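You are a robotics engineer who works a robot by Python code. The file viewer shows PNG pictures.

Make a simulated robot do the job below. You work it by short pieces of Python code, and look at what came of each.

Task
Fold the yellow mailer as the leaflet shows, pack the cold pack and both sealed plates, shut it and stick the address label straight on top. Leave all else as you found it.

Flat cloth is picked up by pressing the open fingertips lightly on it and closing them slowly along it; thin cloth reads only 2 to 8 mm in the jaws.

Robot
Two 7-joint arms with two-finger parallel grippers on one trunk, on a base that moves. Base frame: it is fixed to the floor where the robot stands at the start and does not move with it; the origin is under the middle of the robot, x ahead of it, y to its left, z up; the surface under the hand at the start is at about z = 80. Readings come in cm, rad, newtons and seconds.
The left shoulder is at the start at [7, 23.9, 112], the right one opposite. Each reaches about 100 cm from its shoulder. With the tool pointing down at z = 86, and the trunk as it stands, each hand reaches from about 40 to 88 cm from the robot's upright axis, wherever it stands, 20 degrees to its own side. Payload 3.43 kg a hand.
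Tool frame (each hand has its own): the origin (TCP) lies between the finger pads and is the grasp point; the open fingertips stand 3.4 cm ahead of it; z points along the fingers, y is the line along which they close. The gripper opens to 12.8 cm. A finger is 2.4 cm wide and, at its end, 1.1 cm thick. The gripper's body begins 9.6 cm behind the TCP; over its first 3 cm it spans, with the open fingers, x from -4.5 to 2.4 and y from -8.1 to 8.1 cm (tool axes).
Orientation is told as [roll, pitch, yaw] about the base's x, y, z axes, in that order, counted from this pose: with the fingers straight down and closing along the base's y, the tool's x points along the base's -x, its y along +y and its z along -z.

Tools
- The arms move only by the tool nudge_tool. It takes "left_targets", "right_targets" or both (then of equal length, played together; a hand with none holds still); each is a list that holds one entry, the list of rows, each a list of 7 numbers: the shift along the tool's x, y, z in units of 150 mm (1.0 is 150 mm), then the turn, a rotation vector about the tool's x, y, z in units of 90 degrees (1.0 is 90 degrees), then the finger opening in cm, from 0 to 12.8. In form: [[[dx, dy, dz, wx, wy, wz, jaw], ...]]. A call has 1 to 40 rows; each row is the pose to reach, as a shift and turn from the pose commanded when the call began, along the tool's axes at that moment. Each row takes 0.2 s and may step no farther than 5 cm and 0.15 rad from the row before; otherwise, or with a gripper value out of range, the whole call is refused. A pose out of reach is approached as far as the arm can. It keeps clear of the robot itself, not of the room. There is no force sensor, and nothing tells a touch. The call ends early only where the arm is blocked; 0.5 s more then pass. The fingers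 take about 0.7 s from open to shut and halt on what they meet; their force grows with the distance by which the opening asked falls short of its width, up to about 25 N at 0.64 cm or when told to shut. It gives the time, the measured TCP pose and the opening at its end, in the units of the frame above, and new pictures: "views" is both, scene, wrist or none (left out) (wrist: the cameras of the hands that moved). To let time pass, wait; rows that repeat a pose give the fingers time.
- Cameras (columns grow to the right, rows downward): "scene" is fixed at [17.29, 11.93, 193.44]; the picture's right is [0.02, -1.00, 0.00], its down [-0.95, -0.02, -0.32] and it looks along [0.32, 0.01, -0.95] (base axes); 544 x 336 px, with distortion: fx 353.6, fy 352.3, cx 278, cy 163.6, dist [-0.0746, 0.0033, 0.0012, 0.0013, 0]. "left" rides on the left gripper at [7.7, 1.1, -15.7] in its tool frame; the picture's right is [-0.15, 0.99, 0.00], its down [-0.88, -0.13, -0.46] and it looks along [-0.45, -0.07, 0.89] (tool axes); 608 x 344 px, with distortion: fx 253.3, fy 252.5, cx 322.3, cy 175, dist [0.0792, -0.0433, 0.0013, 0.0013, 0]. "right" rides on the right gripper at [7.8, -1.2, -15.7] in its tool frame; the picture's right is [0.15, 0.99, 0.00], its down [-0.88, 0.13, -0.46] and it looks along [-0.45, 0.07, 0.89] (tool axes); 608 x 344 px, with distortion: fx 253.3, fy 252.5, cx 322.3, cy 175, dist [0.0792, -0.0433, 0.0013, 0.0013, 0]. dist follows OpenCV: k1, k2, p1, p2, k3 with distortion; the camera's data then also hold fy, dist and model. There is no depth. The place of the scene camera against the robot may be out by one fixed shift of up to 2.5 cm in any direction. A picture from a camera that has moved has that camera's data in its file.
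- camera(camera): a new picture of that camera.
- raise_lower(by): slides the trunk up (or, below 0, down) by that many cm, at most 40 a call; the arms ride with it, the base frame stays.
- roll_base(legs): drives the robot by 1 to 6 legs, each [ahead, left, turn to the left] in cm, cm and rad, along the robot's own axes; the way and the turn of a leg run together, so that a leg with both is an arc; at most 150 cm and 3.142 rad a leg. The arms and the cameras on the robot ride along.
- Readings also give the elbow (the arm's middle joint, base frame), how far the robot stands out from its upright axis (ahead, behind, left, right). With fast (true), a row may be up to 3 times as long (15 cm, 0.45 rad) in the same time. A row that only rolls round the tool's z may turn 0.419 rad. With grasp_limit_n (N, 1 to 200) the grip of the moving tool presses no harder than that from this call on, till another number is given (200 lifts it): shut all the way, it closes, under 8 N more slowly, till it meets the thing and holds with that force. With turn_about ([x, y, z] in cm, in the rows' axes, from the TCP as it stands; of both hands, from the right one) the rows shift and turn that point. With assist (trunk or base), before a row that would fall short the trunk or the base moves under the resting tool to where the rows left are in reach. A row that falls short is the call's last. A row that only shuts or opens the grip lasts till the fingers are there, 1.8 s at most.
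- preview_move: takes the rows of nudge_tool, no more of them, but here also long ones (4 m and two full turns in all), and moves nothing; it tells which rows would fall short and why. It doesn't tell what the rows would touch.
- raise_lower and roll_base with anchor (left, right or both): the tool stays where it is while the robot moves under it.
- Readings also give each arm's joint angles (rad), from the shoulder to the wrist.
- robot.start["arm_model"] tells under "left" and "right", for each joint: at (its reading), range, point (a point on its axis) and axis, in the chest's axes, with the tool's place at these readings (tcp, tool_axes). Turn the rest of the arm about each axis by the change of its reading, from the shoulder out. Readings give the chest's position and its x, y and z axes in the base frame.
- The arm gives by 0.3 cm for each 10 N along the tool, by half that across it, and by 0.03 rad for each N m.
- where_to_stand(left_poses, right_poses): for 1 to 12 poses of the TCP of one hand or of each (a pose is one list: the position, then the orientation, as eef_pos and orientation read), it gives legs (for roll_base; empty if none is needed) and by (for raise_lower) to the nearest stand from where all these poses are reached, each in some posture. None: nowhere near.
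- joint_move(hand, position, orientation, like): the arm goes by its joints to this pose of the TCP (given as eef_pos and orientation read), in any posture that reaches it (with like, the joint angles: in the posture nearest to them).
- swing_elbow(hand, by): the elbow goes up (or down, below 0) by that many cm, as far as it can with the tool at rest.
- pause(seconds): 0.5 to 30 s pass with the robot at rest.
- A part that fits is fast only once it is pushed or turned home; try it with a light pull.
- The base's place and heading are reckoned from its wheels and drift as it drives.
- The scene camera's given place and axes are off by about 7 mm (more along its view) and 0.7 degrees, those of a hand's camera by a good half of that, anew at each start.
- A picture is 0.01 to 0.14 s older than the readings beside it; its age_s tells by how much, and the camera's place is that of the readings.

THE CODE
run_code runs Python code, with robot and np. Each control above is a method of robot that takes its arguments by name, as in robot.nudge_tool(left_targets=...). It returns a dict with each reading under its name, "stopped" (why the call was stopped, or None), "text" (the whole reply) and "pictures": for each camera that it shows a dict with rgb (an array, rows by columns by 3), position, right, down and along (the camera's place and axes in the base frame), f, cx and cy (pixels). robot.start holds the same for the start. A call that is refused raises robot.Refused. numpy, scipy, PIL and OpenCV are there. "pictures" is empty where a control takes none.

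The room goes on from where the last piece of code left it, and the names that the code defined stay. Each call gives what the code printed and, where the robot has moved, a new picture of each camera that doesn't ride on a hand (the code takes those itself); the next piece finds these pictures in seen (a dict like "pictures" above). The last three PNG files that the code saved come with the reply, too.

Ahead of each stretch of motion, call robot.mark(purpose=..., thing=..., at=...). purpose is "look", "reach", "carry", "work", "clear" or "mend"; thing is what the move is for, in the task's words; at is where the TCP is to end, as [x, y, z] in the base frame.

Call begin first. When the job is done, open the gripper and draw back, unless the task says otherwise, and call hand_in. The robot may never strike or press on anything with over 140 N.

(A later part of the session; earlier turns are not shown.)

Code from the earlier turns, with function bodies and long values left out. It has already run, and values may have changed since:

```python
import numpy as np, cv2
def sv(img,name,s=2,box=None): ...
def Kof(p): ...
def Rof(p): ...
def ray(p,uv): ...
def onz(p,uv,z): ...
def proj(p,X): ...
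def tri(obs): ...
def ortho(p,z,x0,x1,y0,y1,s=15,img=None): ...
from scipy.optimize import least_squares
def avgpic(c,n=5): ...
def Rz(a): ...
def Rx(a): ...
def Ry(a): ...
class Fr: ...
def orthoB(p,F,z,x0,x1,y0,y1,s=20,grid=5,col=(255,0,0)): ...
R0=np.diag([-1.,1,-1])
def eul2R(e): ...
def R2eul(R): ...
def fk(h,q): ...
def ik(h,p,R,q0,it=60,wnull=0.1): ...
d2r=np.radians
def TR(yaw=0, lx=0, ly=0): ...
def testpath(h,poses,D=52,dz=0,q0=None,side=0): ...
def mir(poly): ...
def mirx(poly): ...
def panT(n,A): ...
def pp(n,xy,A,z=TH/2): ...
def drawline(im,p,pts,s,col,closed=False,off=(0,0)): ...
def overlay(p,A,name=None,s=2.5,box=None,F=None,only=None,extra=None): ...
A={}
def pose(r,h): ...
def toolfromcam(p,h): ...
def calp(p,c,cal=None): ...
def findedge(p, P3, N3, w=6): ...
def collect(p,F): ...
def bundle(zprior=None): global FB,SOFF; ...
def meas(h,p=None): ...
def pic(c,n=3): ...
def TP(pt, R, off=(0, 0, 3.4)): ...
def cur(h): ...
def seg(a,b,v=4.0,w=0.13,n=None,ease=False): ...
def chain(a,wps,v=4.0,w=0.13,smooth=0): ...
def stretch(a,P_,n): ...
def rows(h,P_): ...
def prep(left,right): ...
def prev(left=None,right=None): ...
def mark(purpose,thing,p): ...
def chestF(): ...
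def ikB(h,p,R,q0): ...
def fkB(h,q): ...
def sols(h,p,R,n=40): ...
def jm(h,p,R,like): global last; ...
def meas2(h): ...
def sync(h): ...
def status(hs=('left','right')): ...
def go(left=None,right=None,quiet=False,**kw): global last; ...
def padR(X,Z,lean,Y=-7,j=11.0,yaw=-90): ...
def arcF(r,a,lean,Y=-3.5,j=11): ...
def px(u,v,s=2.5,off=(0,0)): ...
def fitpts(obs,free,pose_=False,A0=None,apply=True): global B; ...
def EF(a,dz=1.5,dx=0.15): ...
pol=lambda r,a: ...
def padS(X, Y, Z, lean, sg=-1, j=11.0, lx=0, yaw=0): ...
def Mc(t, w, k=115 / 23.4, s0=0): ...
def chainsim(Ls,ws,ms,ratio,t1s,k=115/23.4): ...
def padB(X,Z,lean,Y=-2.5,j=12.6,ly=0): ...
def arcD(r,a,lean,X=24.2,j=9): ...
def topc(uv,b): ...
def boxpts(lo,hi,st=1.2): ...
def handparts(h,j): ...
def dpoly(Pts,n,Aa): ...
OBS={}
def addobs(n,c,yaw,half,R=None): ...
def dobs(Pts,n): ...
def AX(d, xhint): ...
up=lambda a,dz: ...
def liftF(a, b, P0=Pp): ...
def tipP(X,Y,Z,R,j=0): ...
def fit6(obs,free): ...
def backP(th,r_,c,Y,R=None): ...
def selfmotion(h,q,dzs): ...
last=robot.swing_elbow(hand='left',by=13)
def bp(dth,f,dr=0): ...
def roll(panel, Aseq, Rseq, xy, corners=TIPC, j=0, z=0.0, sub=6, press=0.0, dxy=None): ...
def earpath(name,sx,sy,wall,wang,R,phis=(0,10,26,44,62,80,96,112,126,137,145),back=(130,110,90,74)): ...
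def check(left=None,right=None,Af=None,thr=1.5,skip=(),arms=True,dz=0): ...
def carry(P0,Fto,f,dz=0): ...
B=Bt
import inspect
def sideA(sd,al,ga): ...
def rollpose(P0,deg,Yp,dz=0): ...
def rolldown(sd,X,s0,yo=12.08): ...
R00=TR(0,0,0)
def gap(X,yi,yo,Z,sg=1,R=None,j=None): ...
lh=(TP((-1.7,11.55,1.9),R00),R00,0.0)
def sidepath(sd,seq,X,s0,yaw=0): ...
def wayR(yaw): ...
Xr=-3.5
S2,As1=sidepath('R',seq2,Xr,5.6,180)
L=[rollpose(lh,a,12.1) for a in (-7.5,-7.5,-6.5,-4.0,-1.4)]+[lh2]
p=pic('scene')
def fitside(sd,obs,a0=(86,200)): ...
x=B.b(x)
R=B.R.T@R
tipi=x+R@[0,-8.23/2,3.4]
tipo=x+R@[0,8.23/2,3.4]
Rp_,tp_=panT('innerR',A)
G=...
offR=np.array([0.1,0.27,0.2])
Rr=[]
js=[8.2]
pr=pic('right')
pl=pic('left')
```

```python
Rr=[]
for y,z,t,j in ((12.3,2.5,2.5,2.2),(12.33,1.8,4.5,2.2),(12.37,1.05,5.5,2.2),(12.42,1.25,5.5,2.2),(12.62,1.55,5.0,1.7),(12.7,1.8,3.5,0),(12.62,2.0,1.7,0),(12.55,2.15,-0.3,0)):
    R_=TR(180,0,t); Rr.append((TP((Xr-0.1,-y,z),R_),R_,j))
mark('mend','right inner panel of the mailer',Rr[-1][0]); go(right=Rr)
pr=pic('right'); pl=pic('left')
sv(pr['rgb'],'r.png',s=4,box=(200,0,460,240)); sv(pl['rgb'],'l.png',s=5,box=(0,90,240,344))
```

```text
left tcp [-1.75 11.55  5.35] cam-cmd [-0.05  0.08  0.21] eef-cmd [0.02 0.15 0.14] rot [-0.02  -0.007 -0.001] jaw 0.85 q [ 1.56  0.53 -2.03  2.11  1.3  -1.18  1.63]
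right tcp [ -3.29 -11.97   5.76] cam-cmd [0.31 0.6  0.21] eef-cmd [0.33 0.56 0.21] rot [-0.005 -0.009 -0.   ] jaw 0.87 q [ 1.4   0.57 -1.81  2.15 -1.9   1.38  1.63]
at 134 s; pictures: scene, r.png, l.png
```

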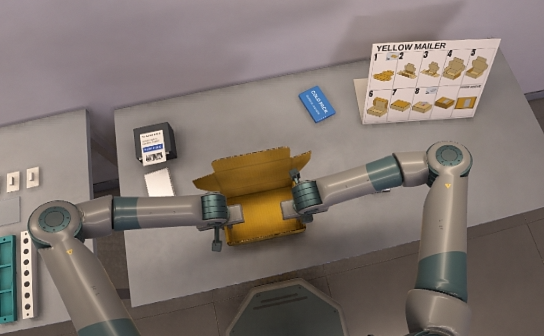

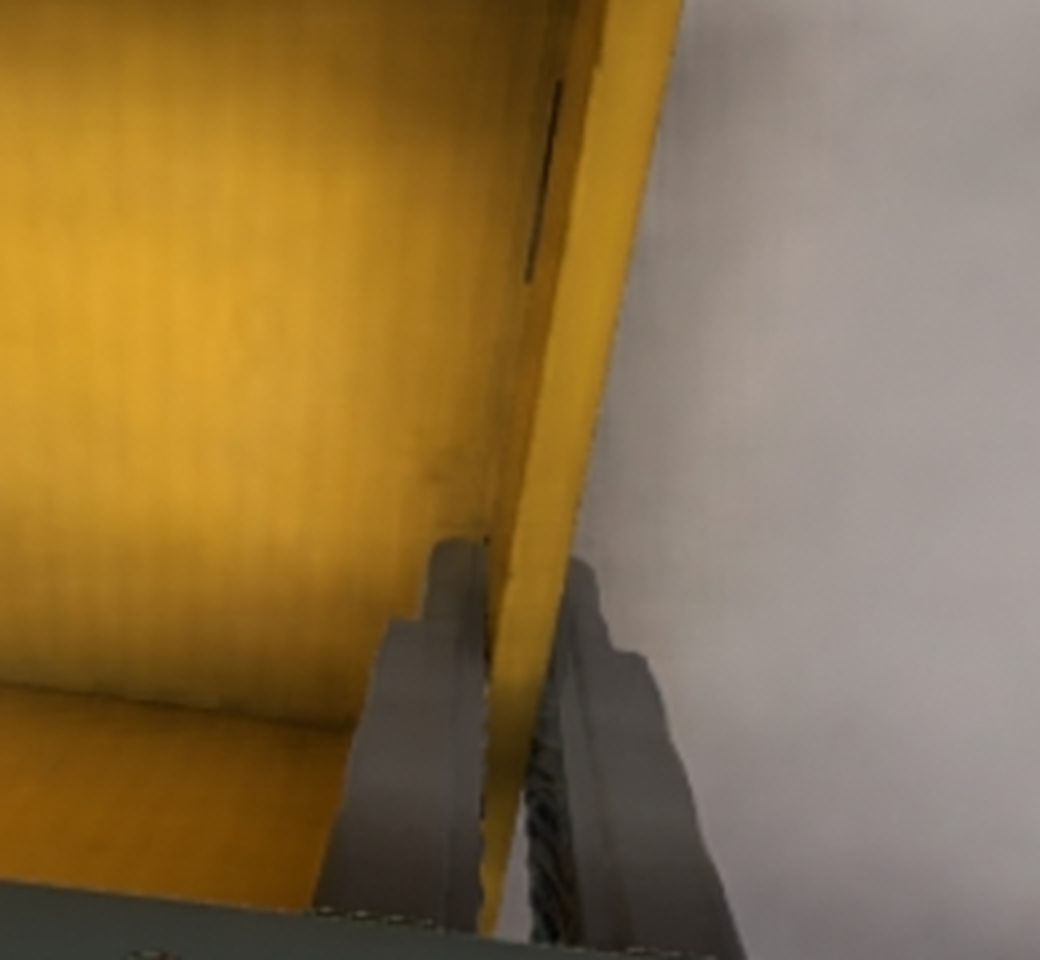

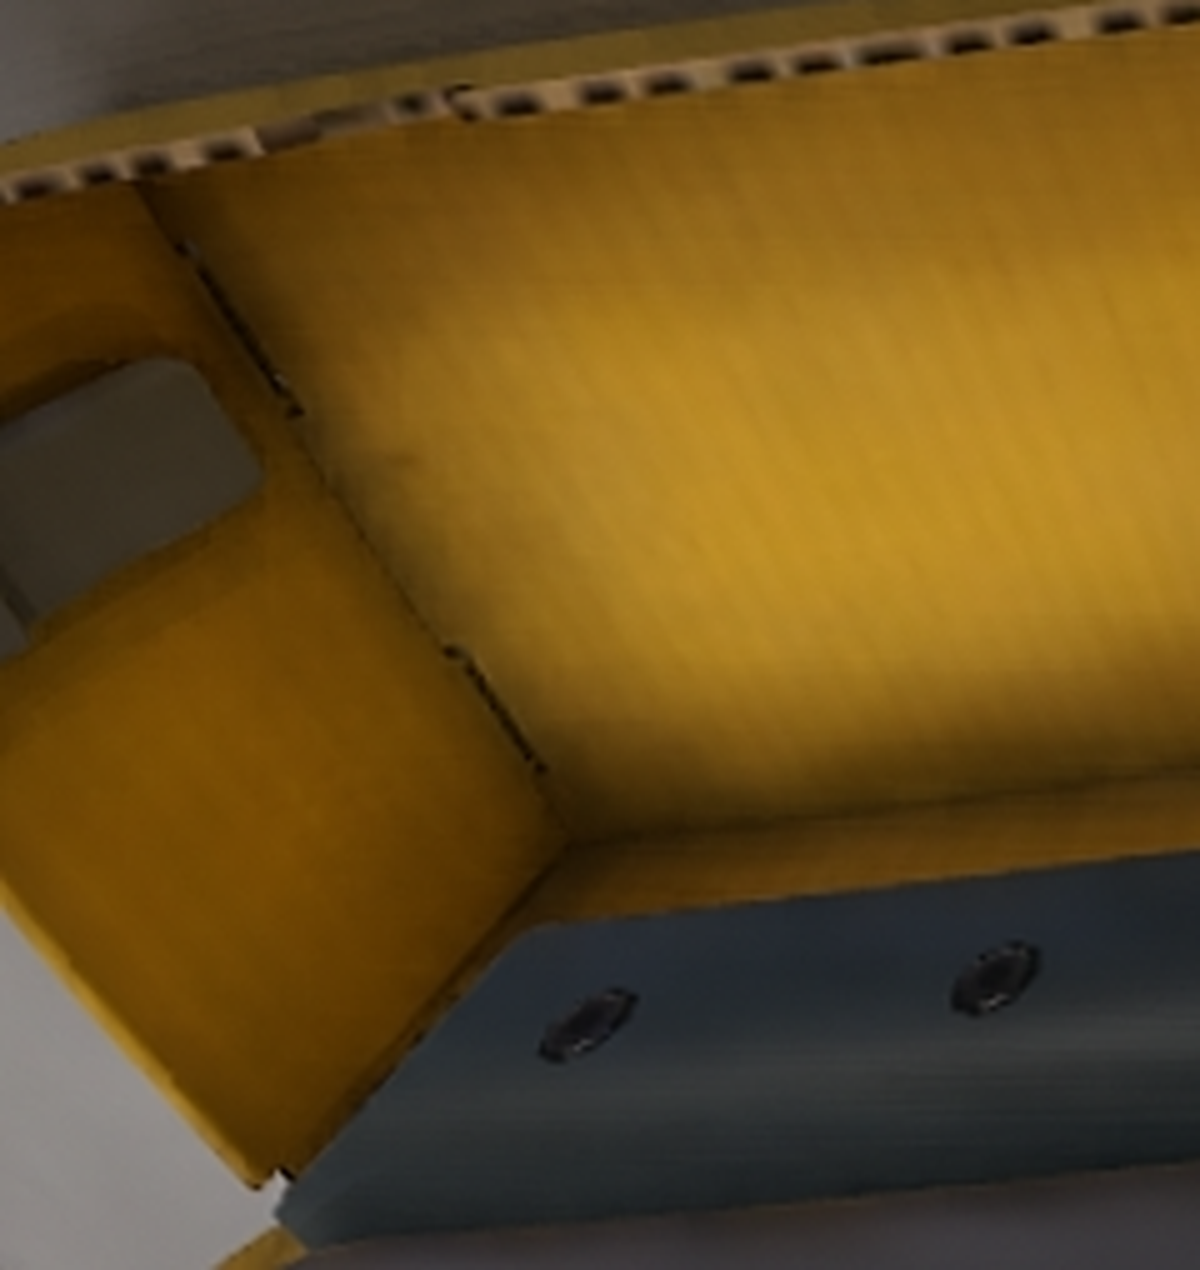

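```python
R180=TR(180,0,0)
Rr=[(TP((Xr-0.1,-y,z),R180),R180,j) for y,z,j in ((12.42,1.6,0),(12.36,1.15,0),(12.33,1.15,0),(12.3,1.5,2.0),(12.28,2.4,3.2))]
mark('work','right inner panel of the mailer',Rr[2][0]); go(right=Rr)
pr=pic('right'); pl=pic('left')
overlay(pr,A,'r.png',only=['base','sideR','spineR','innerR','front','back','sideL','spineL']); sv(pl['rgb'],'l.png',s=5,box=(0,90,240,344))
p=pic('scene')
im1=orthoB(p,B,2.0,24,48,-40,-14,s=25); im2=orthoB(p,B,1.5,4,28,20,46,s=25); sv(np.concatenate([im2,im1],1),'o.png',s=1)
```

```text
left tcp [-1.66 11.57  5.2 ] cam-cmd [0.04 0.09 0.06] eef-cmd [0.05 0.29 0.14] rot [-0.017 -0.007  0.002] jaw 0.88 q [ 1.56  0.53 -2.03  2.1   1.31 -1.18  1.63]
right tcp [ -3.32 -12.03   6.05] cam-cmd [0.28 0.25 0.25] eef-cmd [0.32 0.26 0.25] rot [ 0.01  -0.009 -0.   ] jaw 3.15 q [ 1.41  0.57 -1.82  2.16 -1.89  1.37  1.63]
at 136 s; pictures: scene, r.png, l.png, o.png
```

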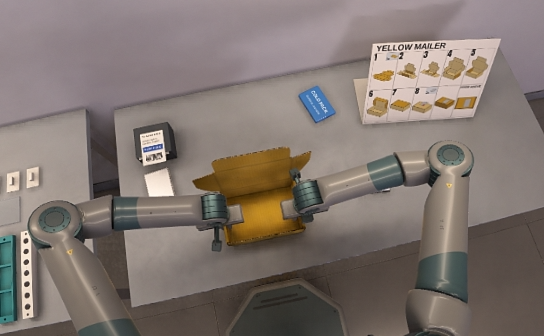

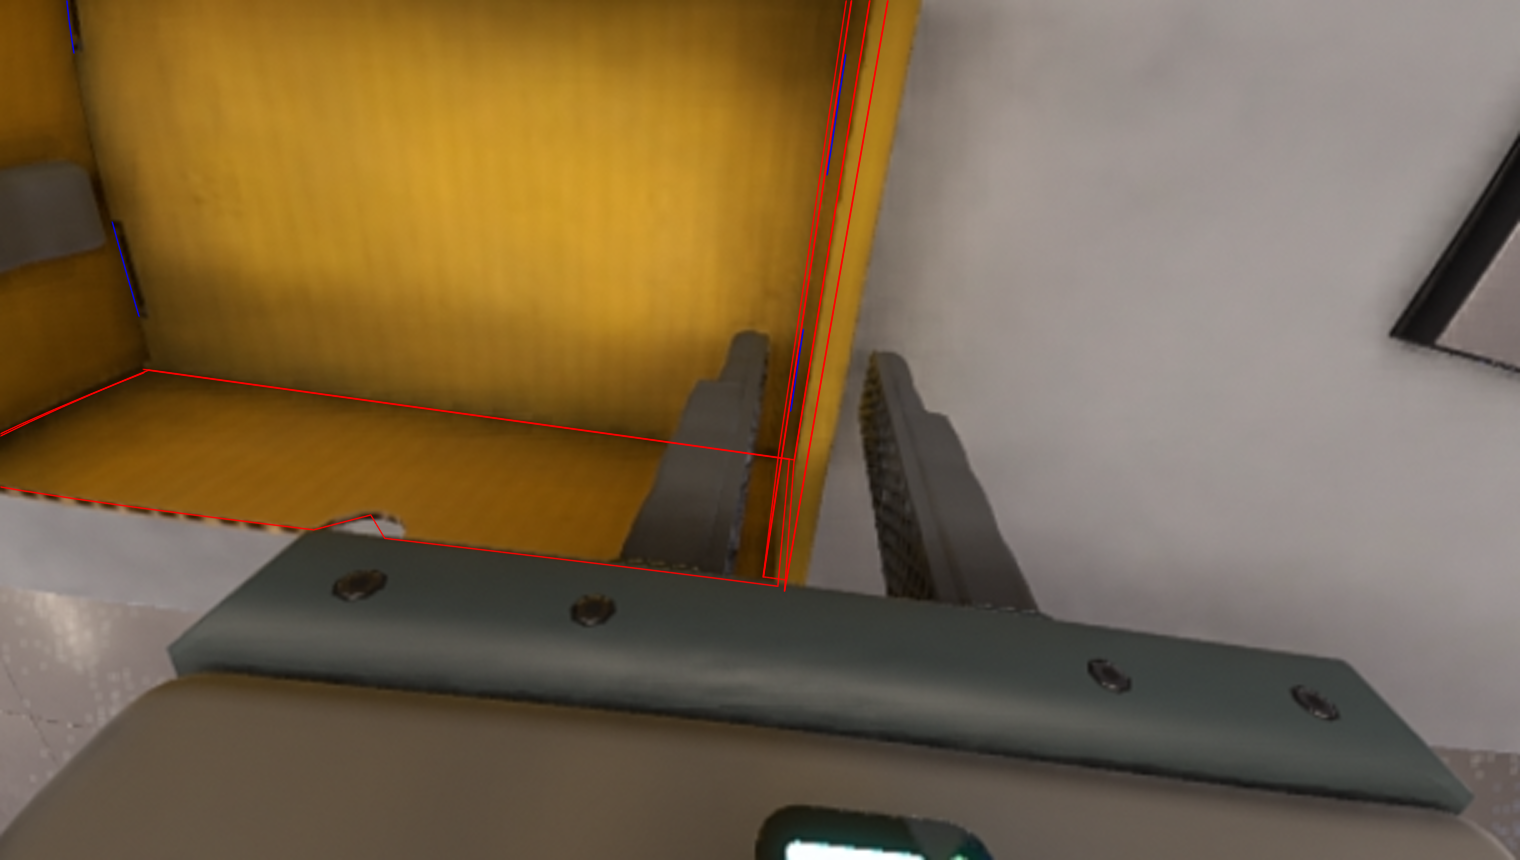

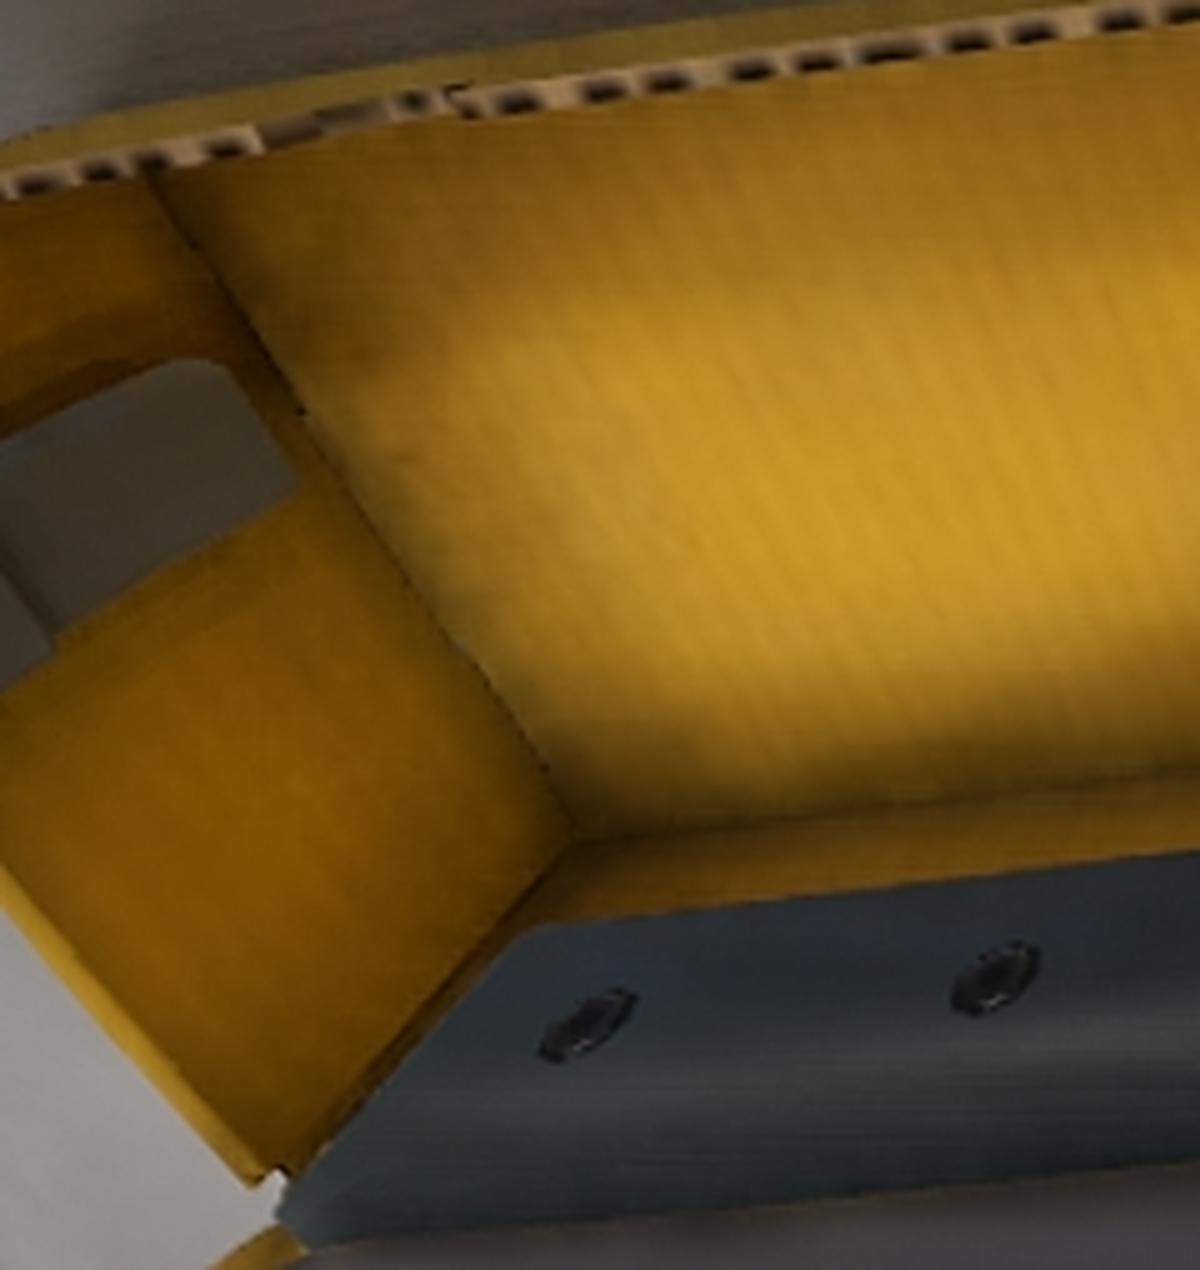

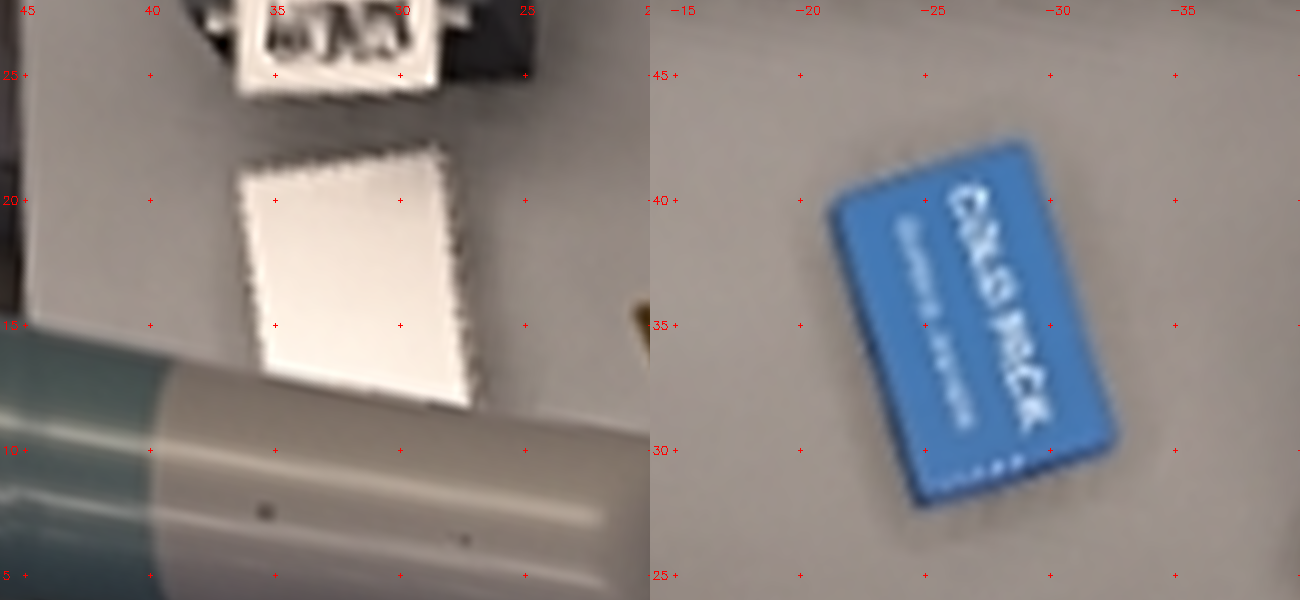

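```python
def GR(yaw,lean):
    # hand turned by yaw; leaning by 'lean' about the jaw axis, away from the camera side
    return Rz(d2r(yaw))@Ry(d2r(lean))@R0
qr=np.array(last['right_joint angles']); ql=np.array(last['left_joint angles'])
def track(h,q,a,b,n=12):
    for p_,R_,_ in seg(a,b,n=n): q,e1,e2,pts=ikB(h,p_,R_,q)
    return q,round(e1,2),round(e2,3)
c1=cur('right'); c0=cur('left')
for yaw,lean in ((197,25),(197,20)):
    a=tipP(35.3,-27.1,0.7,GR(yaw,lean)); print('dir',np.round(-a[1][:,2],2),np.round(a[1][:,0],2))
    q,e1,e2=track('right',qr,c1,a); print(yaw,lean,np.round(q,2),e1,e2)
    b=tipP(0,0,1,GR(270,lean)); q2,e1,e2=track('right',q,a,b); print(' place',np.round(q2,2),e1,e2)
for lean in (0,10,20):
    c_=tipP(3.7,-37.5,0.5,GR(266,lean)); q3,e1,e2=track('right',q2,b,c_); print('plateR',lean,np.round(q3,2),e1,e2)
for lean in (0,10,-10):
    a=tipP(15.25,31.7,0.5,GR(7.5,lean)); q,e1,e2=track('left',ql,c0,a); print('plateL',lean,np.round(q,2),e1,e2)
    for y2 in (90,-90):
        b=tipP(0,0,3,GR(y2,lean)); q2,e1,e2=track('left',q,a,b); print('  place',y2,np.round(q2,2),e1,e2,np.round(-b[1][:,2],2),np.round(b[1][:,0],2))
print([j['range'] for j in robot.start['arm_model']['right']['joints']] if 'joints' in robot.start['arm_model']['right'] else robot.start['arm_model']['right'].keys())
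```

```text
dir [-0.4  -0.12  0.91] [0.87 0.26 0.42]
197 25 [ 1.31  0.54 -1.62  1.05 -1.81  0.88  0.29] 0.0 0.0
 place [ 1.2   0.55 -1.63  1.98 -1.91  1.04 -0.13] 0.0 0.0
dir [-0.33 -0.1   0.94] [0.9  0.27 0.34]
197 20 [ 1.32  0.48 -1.61  0.94 -1.74  0.98  0.2 ] 0.0 0.0
 place [ 1.25  0.5  -1.67  1.97 -1.91  1.1  -0.07] 0.0 0.0
plateR 0 [ 1.29  1.05 -1.66  1.89 -1.82  1.3  -0.63] 0.0 0.0
plateR 10 [ 1.21  1.13 -1.57  1.85 -1.69  1.18 -0.79] 0.0 0.0
plateR 20 [ 1.13  1.18 -1.5   1.78 -1.51  1.07 -0.99] 0.0 0.0
plateL 0 [ 1.32  0.8  -1.64  1.52  1.41 -1.32  0.88] 0.0 0.0
  place 90 [ 0.93  0.26 -1.19  1.91  1.02 -1.91  2.98] 0.0 0.014 [-0. -0.  1.] [-0. -1.  0.]
  place -90 [ 1.39  0.31 -1.75  1.91  1.33 -1.41  0.07] 0.0 0.0 [-0. -0.  1.] [-0.  1.  0.]
plateL 10 [ 1.35  0.71 -1.67  1.31  1.59 -1.42  0.73] 0.0 0.0
  place 90 [ 0.84  0.34 -1.06  1.97  1.01 -1.81  2.91] 0.0 0.0 [0.   0.17 0.98] [-0.   -0.98  0.17]
  place -90 [ 1.44  0.18 -1.83  1.82  1.39 -1.5   0.1 ] 0.0 0.0 [ 0.   -0.17  0.98] [-0.    0.98  0.17]
plateL -10 [ 1.27  0.87 -1.59  1.7   1.19 -1.25  1.03] 0.0 0.0
  place 90 [ 1.01  0.18 -1.3   1.82  1.04 -1.99  2.98] 0.41 0.079 [-0.   -0.17  0.98] [-0.   -0.98 -0.17]
  place -90 [ 1.33  0.43 -1.69  1.97  1.28 -1.28  0.01] 0.0 0.0 [-0.    0.17  0.98] [-0.    0.98 -0.17]
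dict_keys(['at', 'range', 'point', 'axis', 'slides', 'tcp', 'tool_axes'])
at 136 s; pictures: none, as the robot has not moved
```

```python
def setobs(n,X,Y,yaw,half,z0=0):
    OBS[n]=(B.w([X,Y,z0+half[2]]),(B.R@Rz(d2r(yaw)),np.array(half,float)))
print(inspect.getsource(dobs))
setobs('cold',35.3,-27.1,17,(6.3,4.15,1.05)); setobs('plateL',15.25,31.7,7.5,(6.4,4.3,0.75)); setobs('plateR',3.6,-37.5,-4.5-90,(6.4,4.3,0.75))
Rc_=GR(197,22); Rpl=GR(7.5,-8)
preC=(TP((35.3,-27.1,0.7),Rc_,(0,0,3.4+6)),Rc_,11.2)
preL=(TP((15.25,31.7,0.5),Rpl,(0,0,3.4+5.5)),Rpl,11.2)
Rr=chain(c1,[tipP(-3.6,-12.4,9.6,R180,3.2),tipP(-3.0,-22,11.5,GR(182,2),5),tipP(8,-29.5,11.5,GR(188,11),8),tipP(26,-29.5,9.5,GR(195,20),11.2),preC],v=4.4,smooth=1)
L=[(lh[0],R00,3.0)]; L+=chain(L[0],[tipP(-1.7,11.6,9.6,R00,3.0),tipP(0,22,11.5,GR(2,-2),6),tipP(10,30,10,GR(6,-7),11.2),preL],v=3.6,smooth=1)
print(len(L),len(Rr))
check(left=L,right=Rr,thr=3,skip=('fearL','bearL','fearR','bearR')); prev(left=L,right=Rr)
```

```text
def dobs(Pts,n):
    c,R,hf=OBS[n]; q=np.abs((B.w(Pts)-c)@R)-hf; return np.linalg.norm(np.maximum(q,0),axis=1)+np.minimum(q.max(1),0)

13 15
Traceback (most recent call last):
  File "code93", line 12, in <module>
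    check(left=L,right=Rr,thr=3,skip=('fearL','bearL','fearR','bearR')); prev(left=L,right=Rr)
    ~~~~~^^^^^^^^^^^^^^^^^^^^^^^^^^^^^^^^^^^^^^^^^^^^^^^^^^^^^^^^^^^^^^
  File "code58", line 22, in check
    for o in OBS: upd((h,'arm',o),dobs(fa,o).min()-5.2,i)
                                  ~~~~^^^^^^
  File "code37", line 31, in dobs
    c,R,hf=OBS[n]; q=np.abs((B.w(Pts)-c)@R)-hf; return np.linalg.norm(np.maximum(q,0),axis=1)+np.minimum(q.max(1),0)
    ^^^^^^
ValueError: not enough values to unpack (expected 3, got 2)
at 136 s; pictures: none, as the robot has not moved
```

```python
def setobs(n,X,Y,yaw,half,z0=0):
    OBS[n]=(B.w([X,Y,z0+half[2]]),B.R@Rz(d2r(yaw)),np.array(half,float))
setobs('cold',35.3,-27.1,17,(6.3,4.15,1.05)); setobs('plateL',15.25,31.7,7.5,(6.4,4.3,0.75)); setobs('plateR',3.6,-37.5,-4.5-90,(6.4,4.3,0.75))
check(left=L,right=Rr,thr=3,skip=('fearL','bearL','fearR','bearR')); prev(left=L,right=Rr)
```

```text
15 rows: left/f-/table 1.9@0; left/f-/base 1.6@0; left/f-/sideL 1.5@3; left/f-/spineL 1.0@1; left/f-/innerL 1.0@2; left/f+/table 1.9@0; left/f+/base 2.0@0; left/f+/sideL 1.0@0; left/f+/spineL 1.0@0; left/f+/innerL 1.7@0; right/f-/sideR 1.0@1; right/f-/spineR 0.4@0; right/f-/innerR 0.3@0; right/f+/sideR 1.9@0; right/f+/spineR 1.9@0; right/f+/innerR 2.6@0; hands 10.3@0
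left q end [ 1.56  0.87 -1.89  1.75  1.38 -1.19  1.07] min [ 1.54  0.54 -2.    1.75  1.31 -1.29  1.07] max [ 1.71  0.91 -1.89  2.19  1.46 -1.17  1.61]
right q end [ 1.43  0.6  -1.69  1.19 -1.74  0.98  0.35] min [ 1.43  0.58 -1.79  1.19 -1.83  0.98  0.35] max [ 1.58  0.95 -1.69  2.26 -1.73  1.43  1.62]
15 rows; every row is in reach
at 136 s; pictures: scene
```

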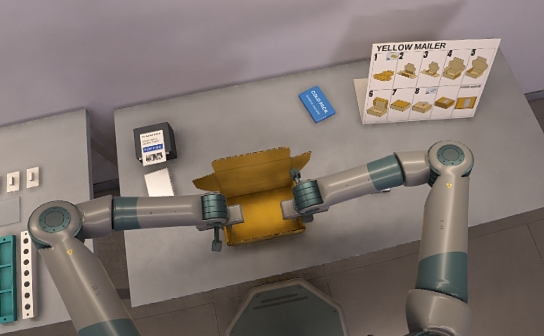

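```python
L=[L[0],(L[0][0]+[0,0,0.3],R00,3.0)]+L[1:]
mark('reach','cold pack',TP((35.3,-27.1,0.7),Rc_)); go(left=L,right=Rr)
p=pic('scene'); overlay(p,A,'s.png',s=4,box=(150,120,370,270))
pr=pic('right'); pl=pic('left')
sv(pr['rgb'],'r.png',s=2.5); sv(pl['rgb'],'l.png',s=2.5)
```

```text
left tcp [14.02 31.87  8.74] cam-cmd [-0.    0.33 -0.57] eef-cmd [-0.04  0.48 -0.38] rot [-0.013 -0.007  0.001] jaw 11.17 q [ 1.67  0.86 -2.04  1.77  1.43 -1.09  1.09]
right tcp [ 32.09 -27.91   9.89] cam-cmd [0.15 0.22 0.47] eef-cmd [0.26 0.15 0.42] rot [ 0.01  -0.008  0.001] jaw 11.19 q [ 1.46  0.62 -1.7   1.22 -1.73  0.97  0.36]
at 140 s; pictures: scene, s.png, r.png, l.png
```

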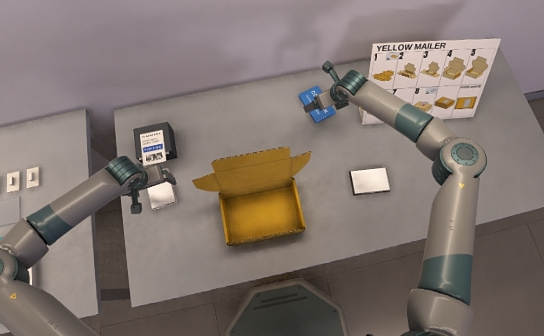

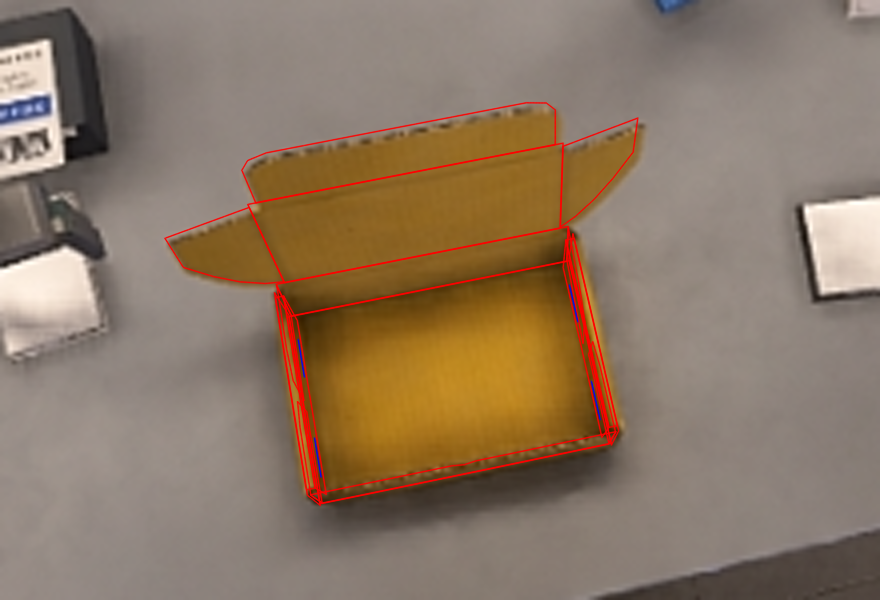

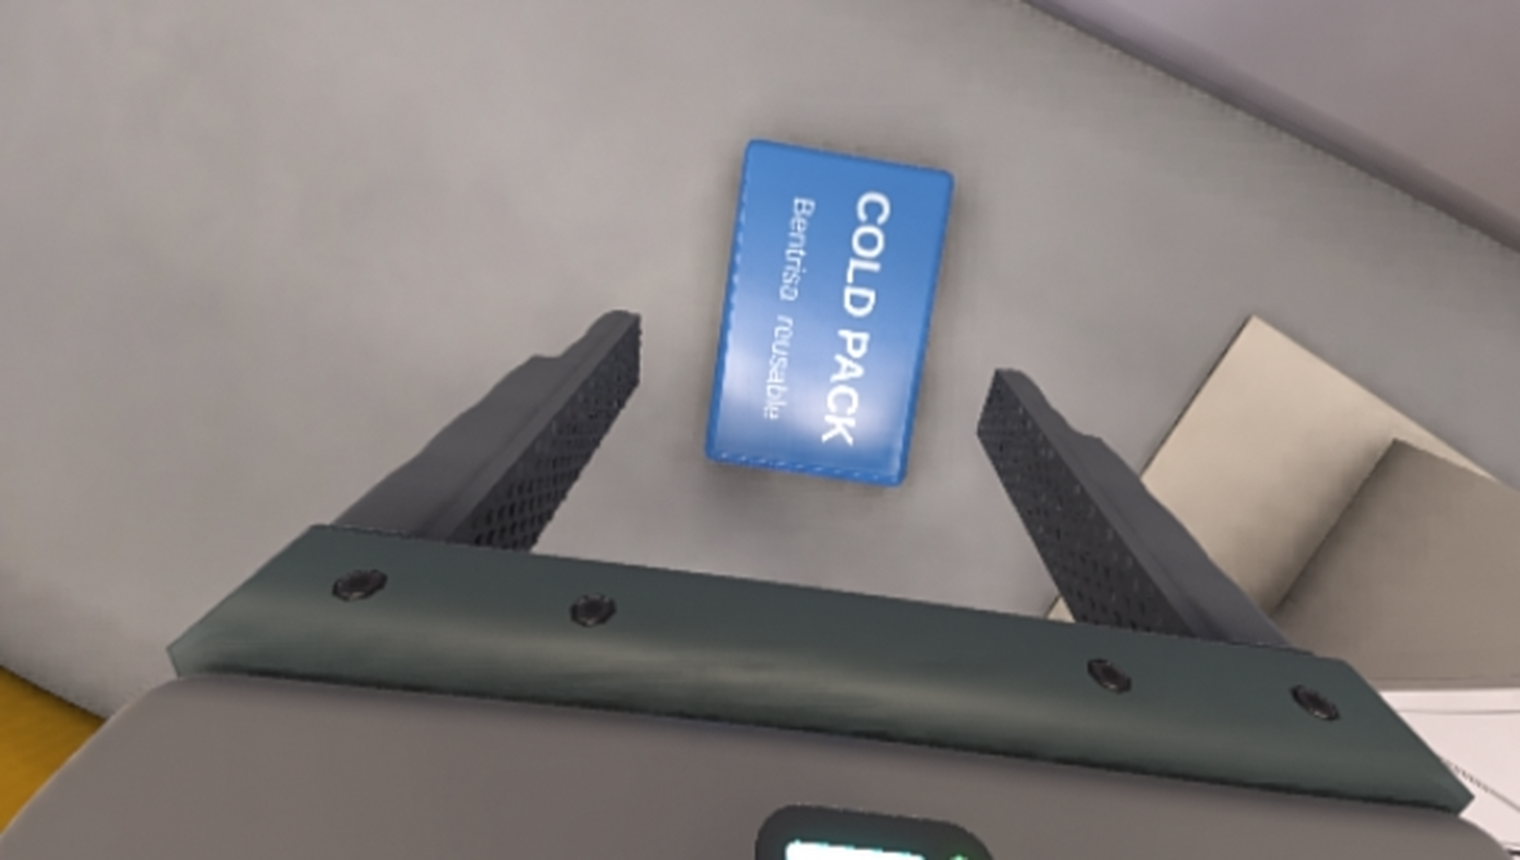

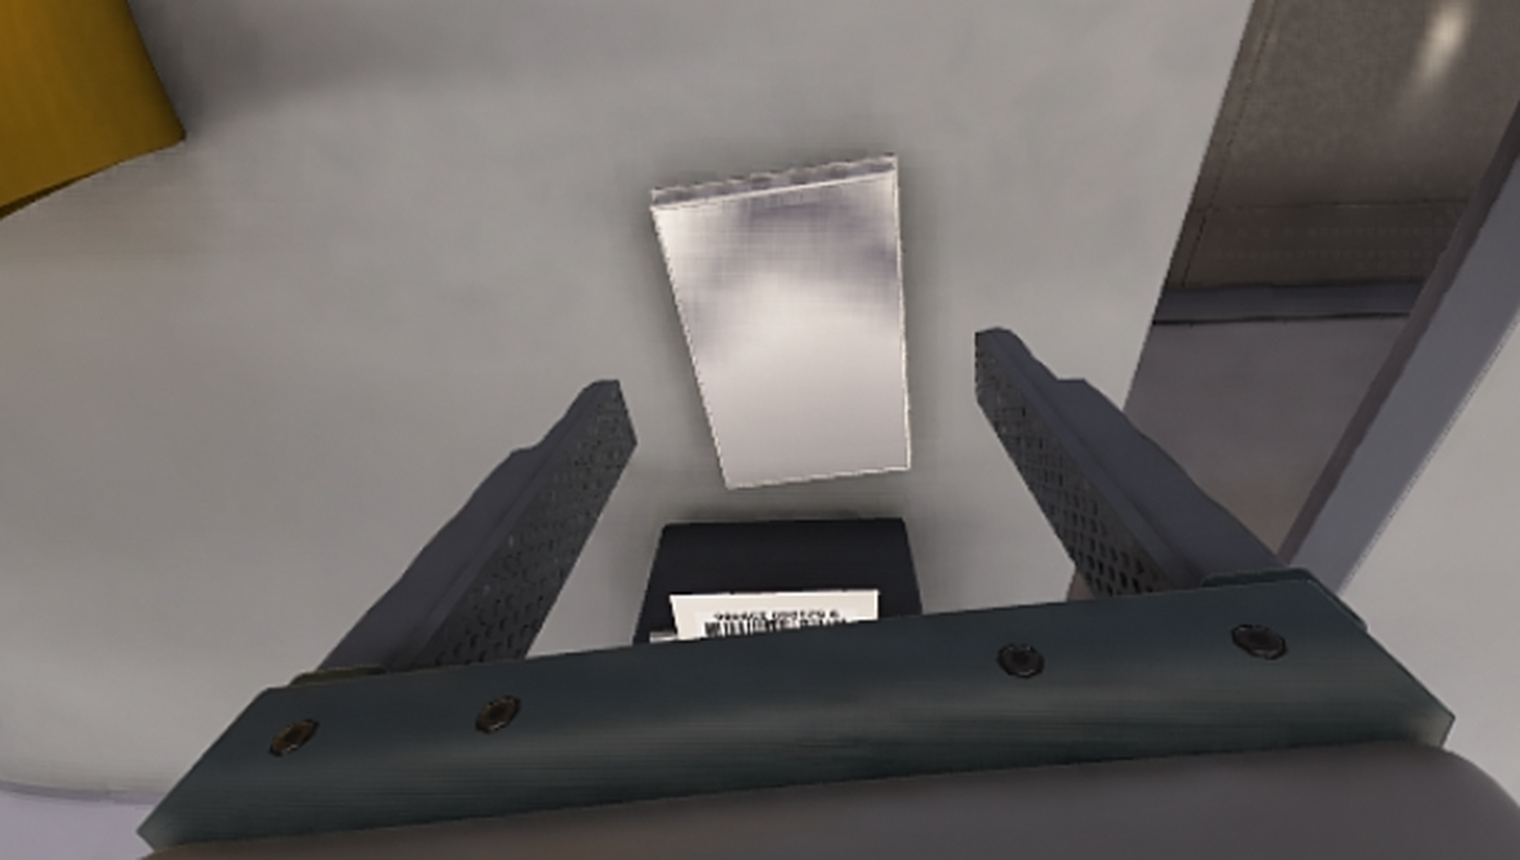

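```python
sync('left'); sync('right')
PlabA=pl
for z in (1.5,2.0,2.5):
    Q=np.array([B.b(onz(pr,px(*uv),79.98+z)) for uv in [(749,139),(955,172),(903,487),(705,459)]])
    print('cold',z,np.round(Q[:,:2],2).tolist(),np.round(Q.mean(0),2),np.round([np.linalg.norm(Q[i]-Q[i-1]) for i in range(4)],2),np.round(np.degrees(np.arctan2(*(Q[0]+Q[1]-Q[2]-Q[3])[[1,0]])),1))
for z in (1.2,1.45,1.7):
    Q=np.array([B.b(onz(pl,px(*uv),79.98+z)) for uv in [(726,489),(911,467),(896,170),(651,207)]])
    print('plate',z,np.round(Q[:,:2],2).tolist(),np.round(Q.mean(0),2),np.round([np.linalg.norm(Q[i]-Q[i-1]) for i in range(4)],2),np.round(np.degrees(np.arctan2(*(Q[0]+Q[1]-Q[2]-Q[3])[[1,0]])),1))
print([np.round(B.b(onz(pl,px(*uv),79.98+0.1)),2) for uv in [(652,189),(896,154)]])
sv(p['rgb'],'s.png',s=10,box=(290,75,350,135))
```

```text
cold 1.5 [[40.76, -21.5], [43.19, -29.34], [30.95, -33.04], [28.57, -25.14]] [ 35.87 -27.25   1.5 ] [12.72  8.21 12.78  8.25] 16.7
cold 2.0 [[40.6, -21.6], [42.98, -29.28], [30.98, -32.91], [28.64, -25.17]] [ 35.8  -27.24   2.  ] [12.48  8.05 12.54  8.09] 16.7
cold 2.5 [[40.44, -21.7], [42.77, -29.23], [31.01, -32.79], [28.72, -25.2]] [ 35.74 -27.23   2.5 ] [12.23  7.89 12.29  7.93] 16.7
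plate 1.2 [[22.2, 28.46], [21.07, 36.61], [8.91, 35.05], [9.97, 27.02]] [15.54 31.78  1.2 ] [12.32  8.23 12.26  8.09] 7.0
plate 1.45 [[21.99, 28.5], [20.87, 36.55], [8.85, 35.01], [9.9, 27.08]] [15.4  31.79  1.45] [12.18  8.13 12.12  8.  ] 7.0
plate 1.7 [[21.78, 28.54], [20.68, 36.5], [8.8, 34.98], [9.83, 27.14]] [15.27 31.79  1.7 ] [12.04  8.04 11.98  7.91] 7.0
[array([ 9.68, 26.9 ,  0.1 ]), array([ 8.66, 35.16,  0.1 ])]
at 140 s; pictures: s.png
```

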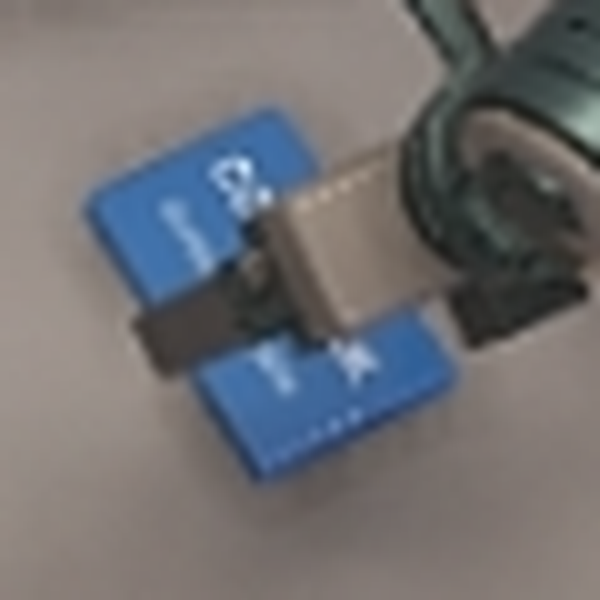

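```python
Pcold=pr
Rc_=GR(196.7,22); Rpl=GR(7.0,-8)
gC=(TP((35.8+0.15,-27.2,0.72),Rc_),Rc_,10.6); gL=(TP((15.42,31.8,0.48),Rpl),Rpl,10.6)
Rr=seg(cur('right'),gC,n=4,ease=True); L=seg(cur('left'),gL,n=4,ease=True)
Rr=[(a,b,11.2) for a,b,c in Rr]; L=[(a,b,11.2) for a,b,c in L]
check(left=L,right=Rr,thr=2)
Rr+=[(gC[0],Rc_,0)]; L+=[(gL[0],Rpl,0)]
mark('reach','cold pack and sealed plate',gC[0]); go(left=L,right=Rr,grasp_limit_n=15)
pr=pic('right'); pl=pic('left')
sv(pr['rgb'],'r.png',s=2.5); sv(pl['rgb'],'l.png',s=2.5)
```

```text
4 rows: left/f-/table 0.3@3; left/f-/plateL 1.2@2; left/f+/table 0.3@3; left/f+/plateL 1.4@3; right/f-/table 0.3@3; right/f-/cold 1.2@3; right/f+/table 0.3@3; right/f+/cold 1.6@2; hands 47.8@3
left q end [ 1.53  0.82 -1.98  1.67  1.36 -1.07  1.05] min [ 1.53  0.82 -2.    1.67  1.36 -1.1   1.05] max [ 1.62  0.86 -1.98  1.74  1.41 -1.07  1.07]
right q end [ 1.36  0.5  -1.69  0.97 -1.69  0.91  0.24] min [ 1.36  0.5  -1.7   0.97 -1.72  0.91  0.24] max [ 1.44  0.59 -1.69  1.17 -1.69  0.96  0.34]
left tcp [14.92 31.57  3.99] cam-cmd [-0.03 -0.17  0.15] eef-cmd [ 0.09 -0.16  0.22] rot [-0.004  0.005  0.002] jaw 8.06 q [ 1.58  0.81 -2.04  1.68  1.39 -1.04  1.07]
right tcp [ 34.7  -27.33   3.85] cam-cmd [-0.03  0.23 -0.02] eef-cmd [0.09 0.23 0.04] rot [-0.006  0.002 -0.002] jaw 8.48 q [ 1.37  0.5  -1.69  0.99 -1.7   0.92  0.25]
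at 143 s; pictures: scene, r.png, l.png
```

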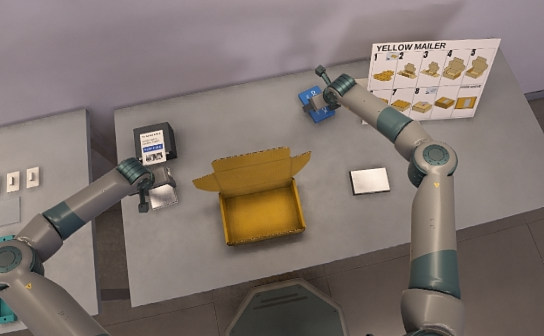

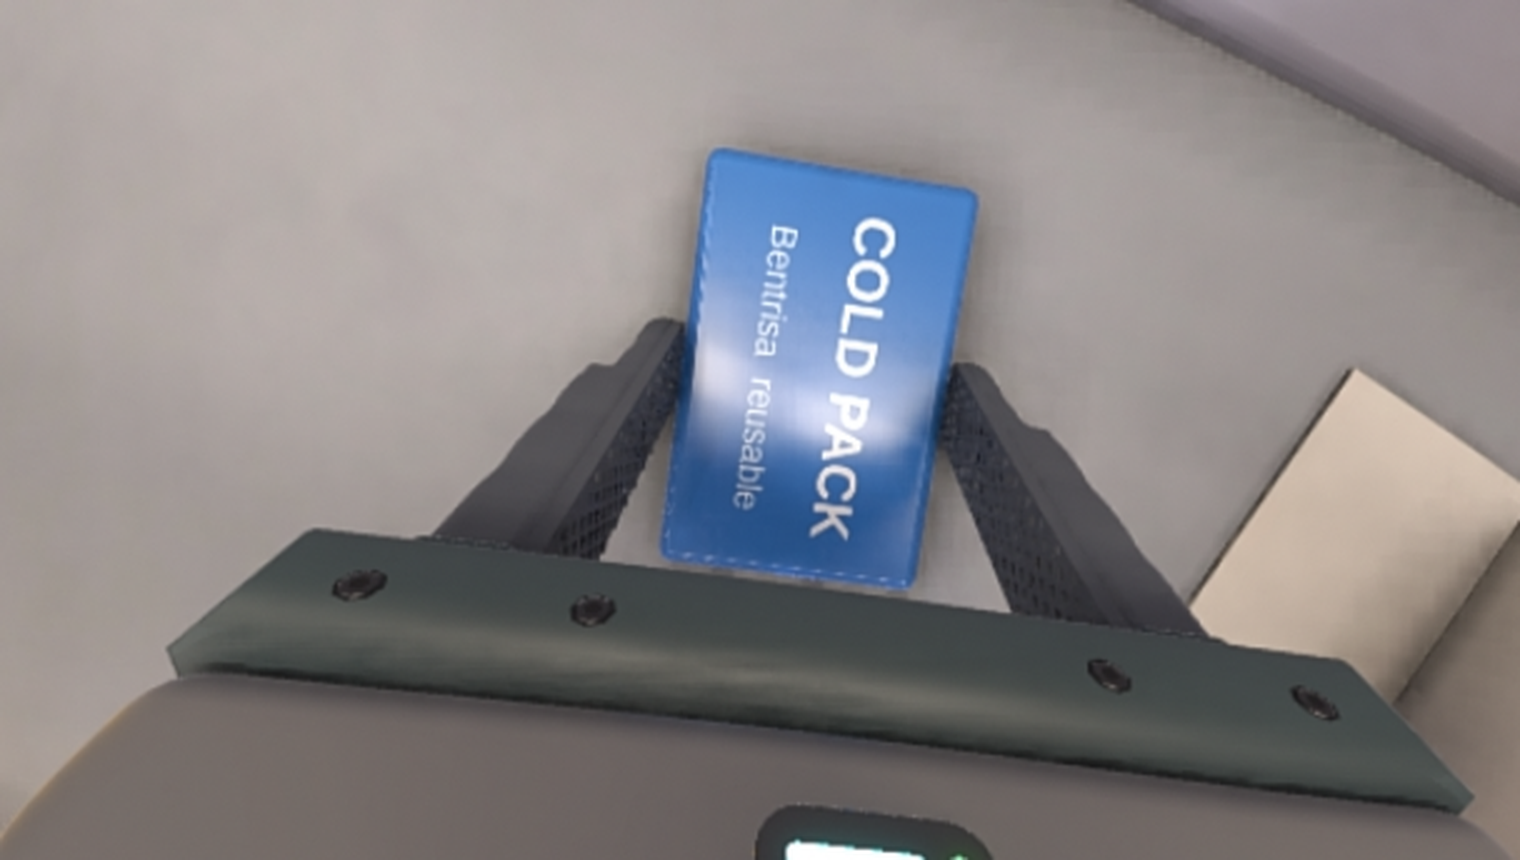

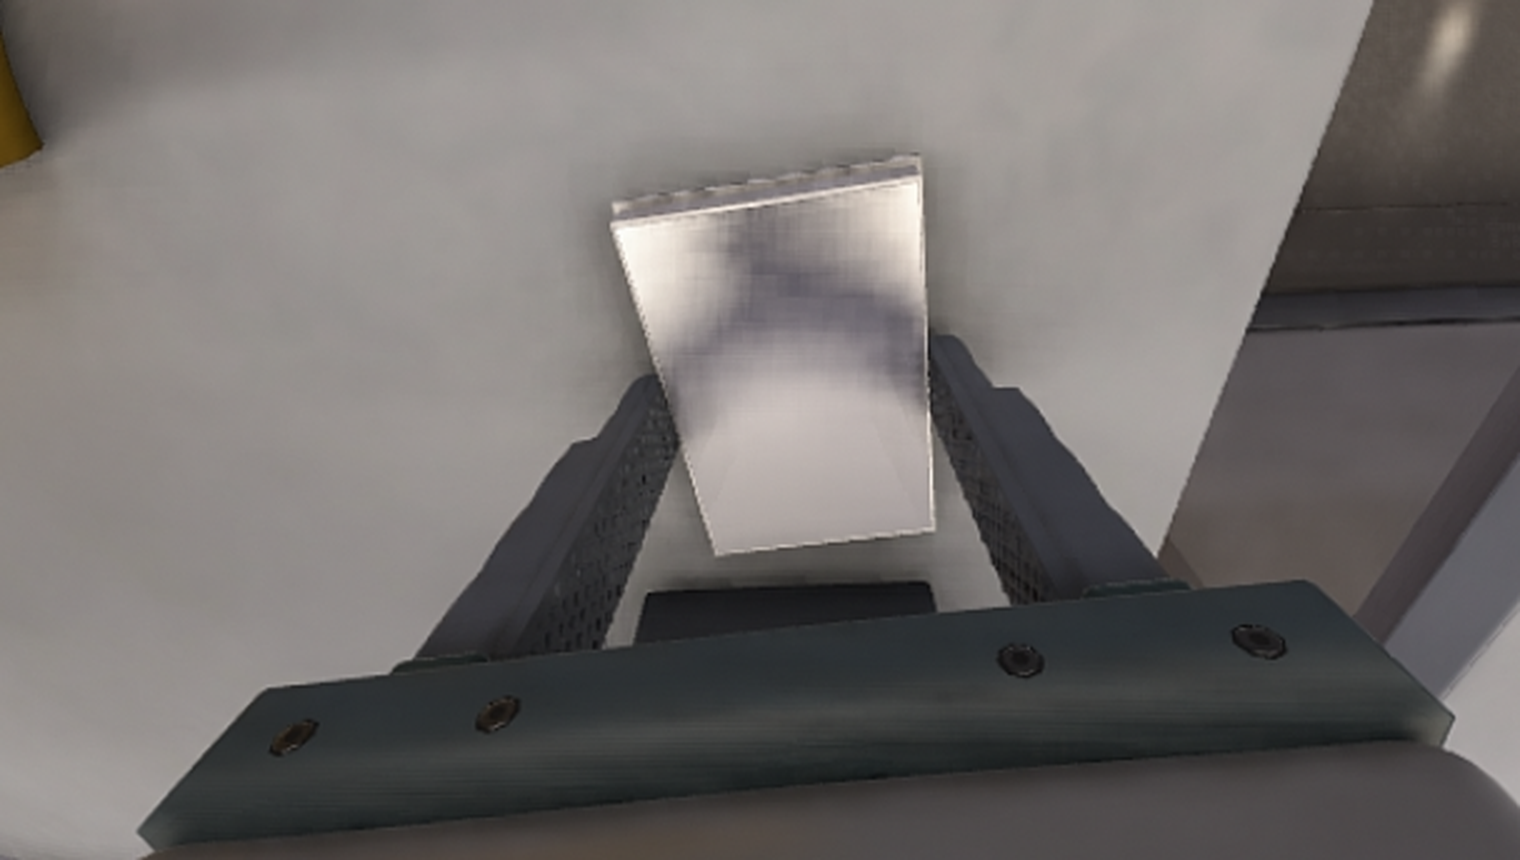

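```python
def warp(p_,z,c=(35.8,-27.24),yaw=16.7,s=30):
    F=Fr(B.w([c[0],c[1],0]),B.yaw+d2r(yaw)); xs=6-np.arange(12*s)/s; ys=3.6-np.arange(int(7.2*s))/s
    X=np.stack(list(np.meshgrid(xs,ys,indexing='ij'))+[np.full((len(xs),len(ys)),z)],-1); uv=proj(p_,F.w(X)).astype(np.float32)
    g=cv2.remap(np.asarray(p_['rgb'])[...,0].astype(np.float32),uv[...,0],uv[...,1],cv2.INTER_CUBIC)
    return cv2.GaussianBlur(g,(0,0),2)-cv2.GaussianBlur(g,(0,0),8)
for z in (1.2,1.6,2.0,2.4,2.8):
    a,b=warp(Pcold,z),warp(pr,z)
    cc,M=cv2.findTransformECC(a,b,np.eye(2,3,dtype=np.float32),cv2.MOTION_AFFINE,(3,200,1e-6))
    print(z,round(cc,3),np.round(M,3).tolist())
p=pic('scene'); overlay(p,A,'s.png',s=8,box=(185,135,325,255),only=['front','back','lid','tuck','dustL','dustR','spineL','spineR'])
```

```text
1.2 0.895 [[0.9959999918937683, -0.003000000026077032, -4.624000072479248], [0.003000000026077032, 0.9990000128746033, 1.3969999551773071]]
1.6 0.892 [[0.9909999966621399, -0.003000000026077032, -4.201000213623047], [0.004000000189989805, 0.9940000176429749, 0.828000009059906]]
2.0 0.889 [[0.9860000014305115, -0.003000000026077032, -3.7219998836517334], [0.003000000026077032, 0.9890000224113464, 0.4129999876022339]]
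2.4 0.884 [[0.9810000061988831, -0.003000000026077032, -3.25], [0.0020000000949949026, 0.9850000143051147, 0.03799999877810478]]
2.8 0.88 [[0.9789999723434448, -0.0020000000949949026, -3.3550000190734863], [0.0020000000949949026, 0.9800000190734863, -0.40799999237060547]]
at 143 s; pictures: s.png
```

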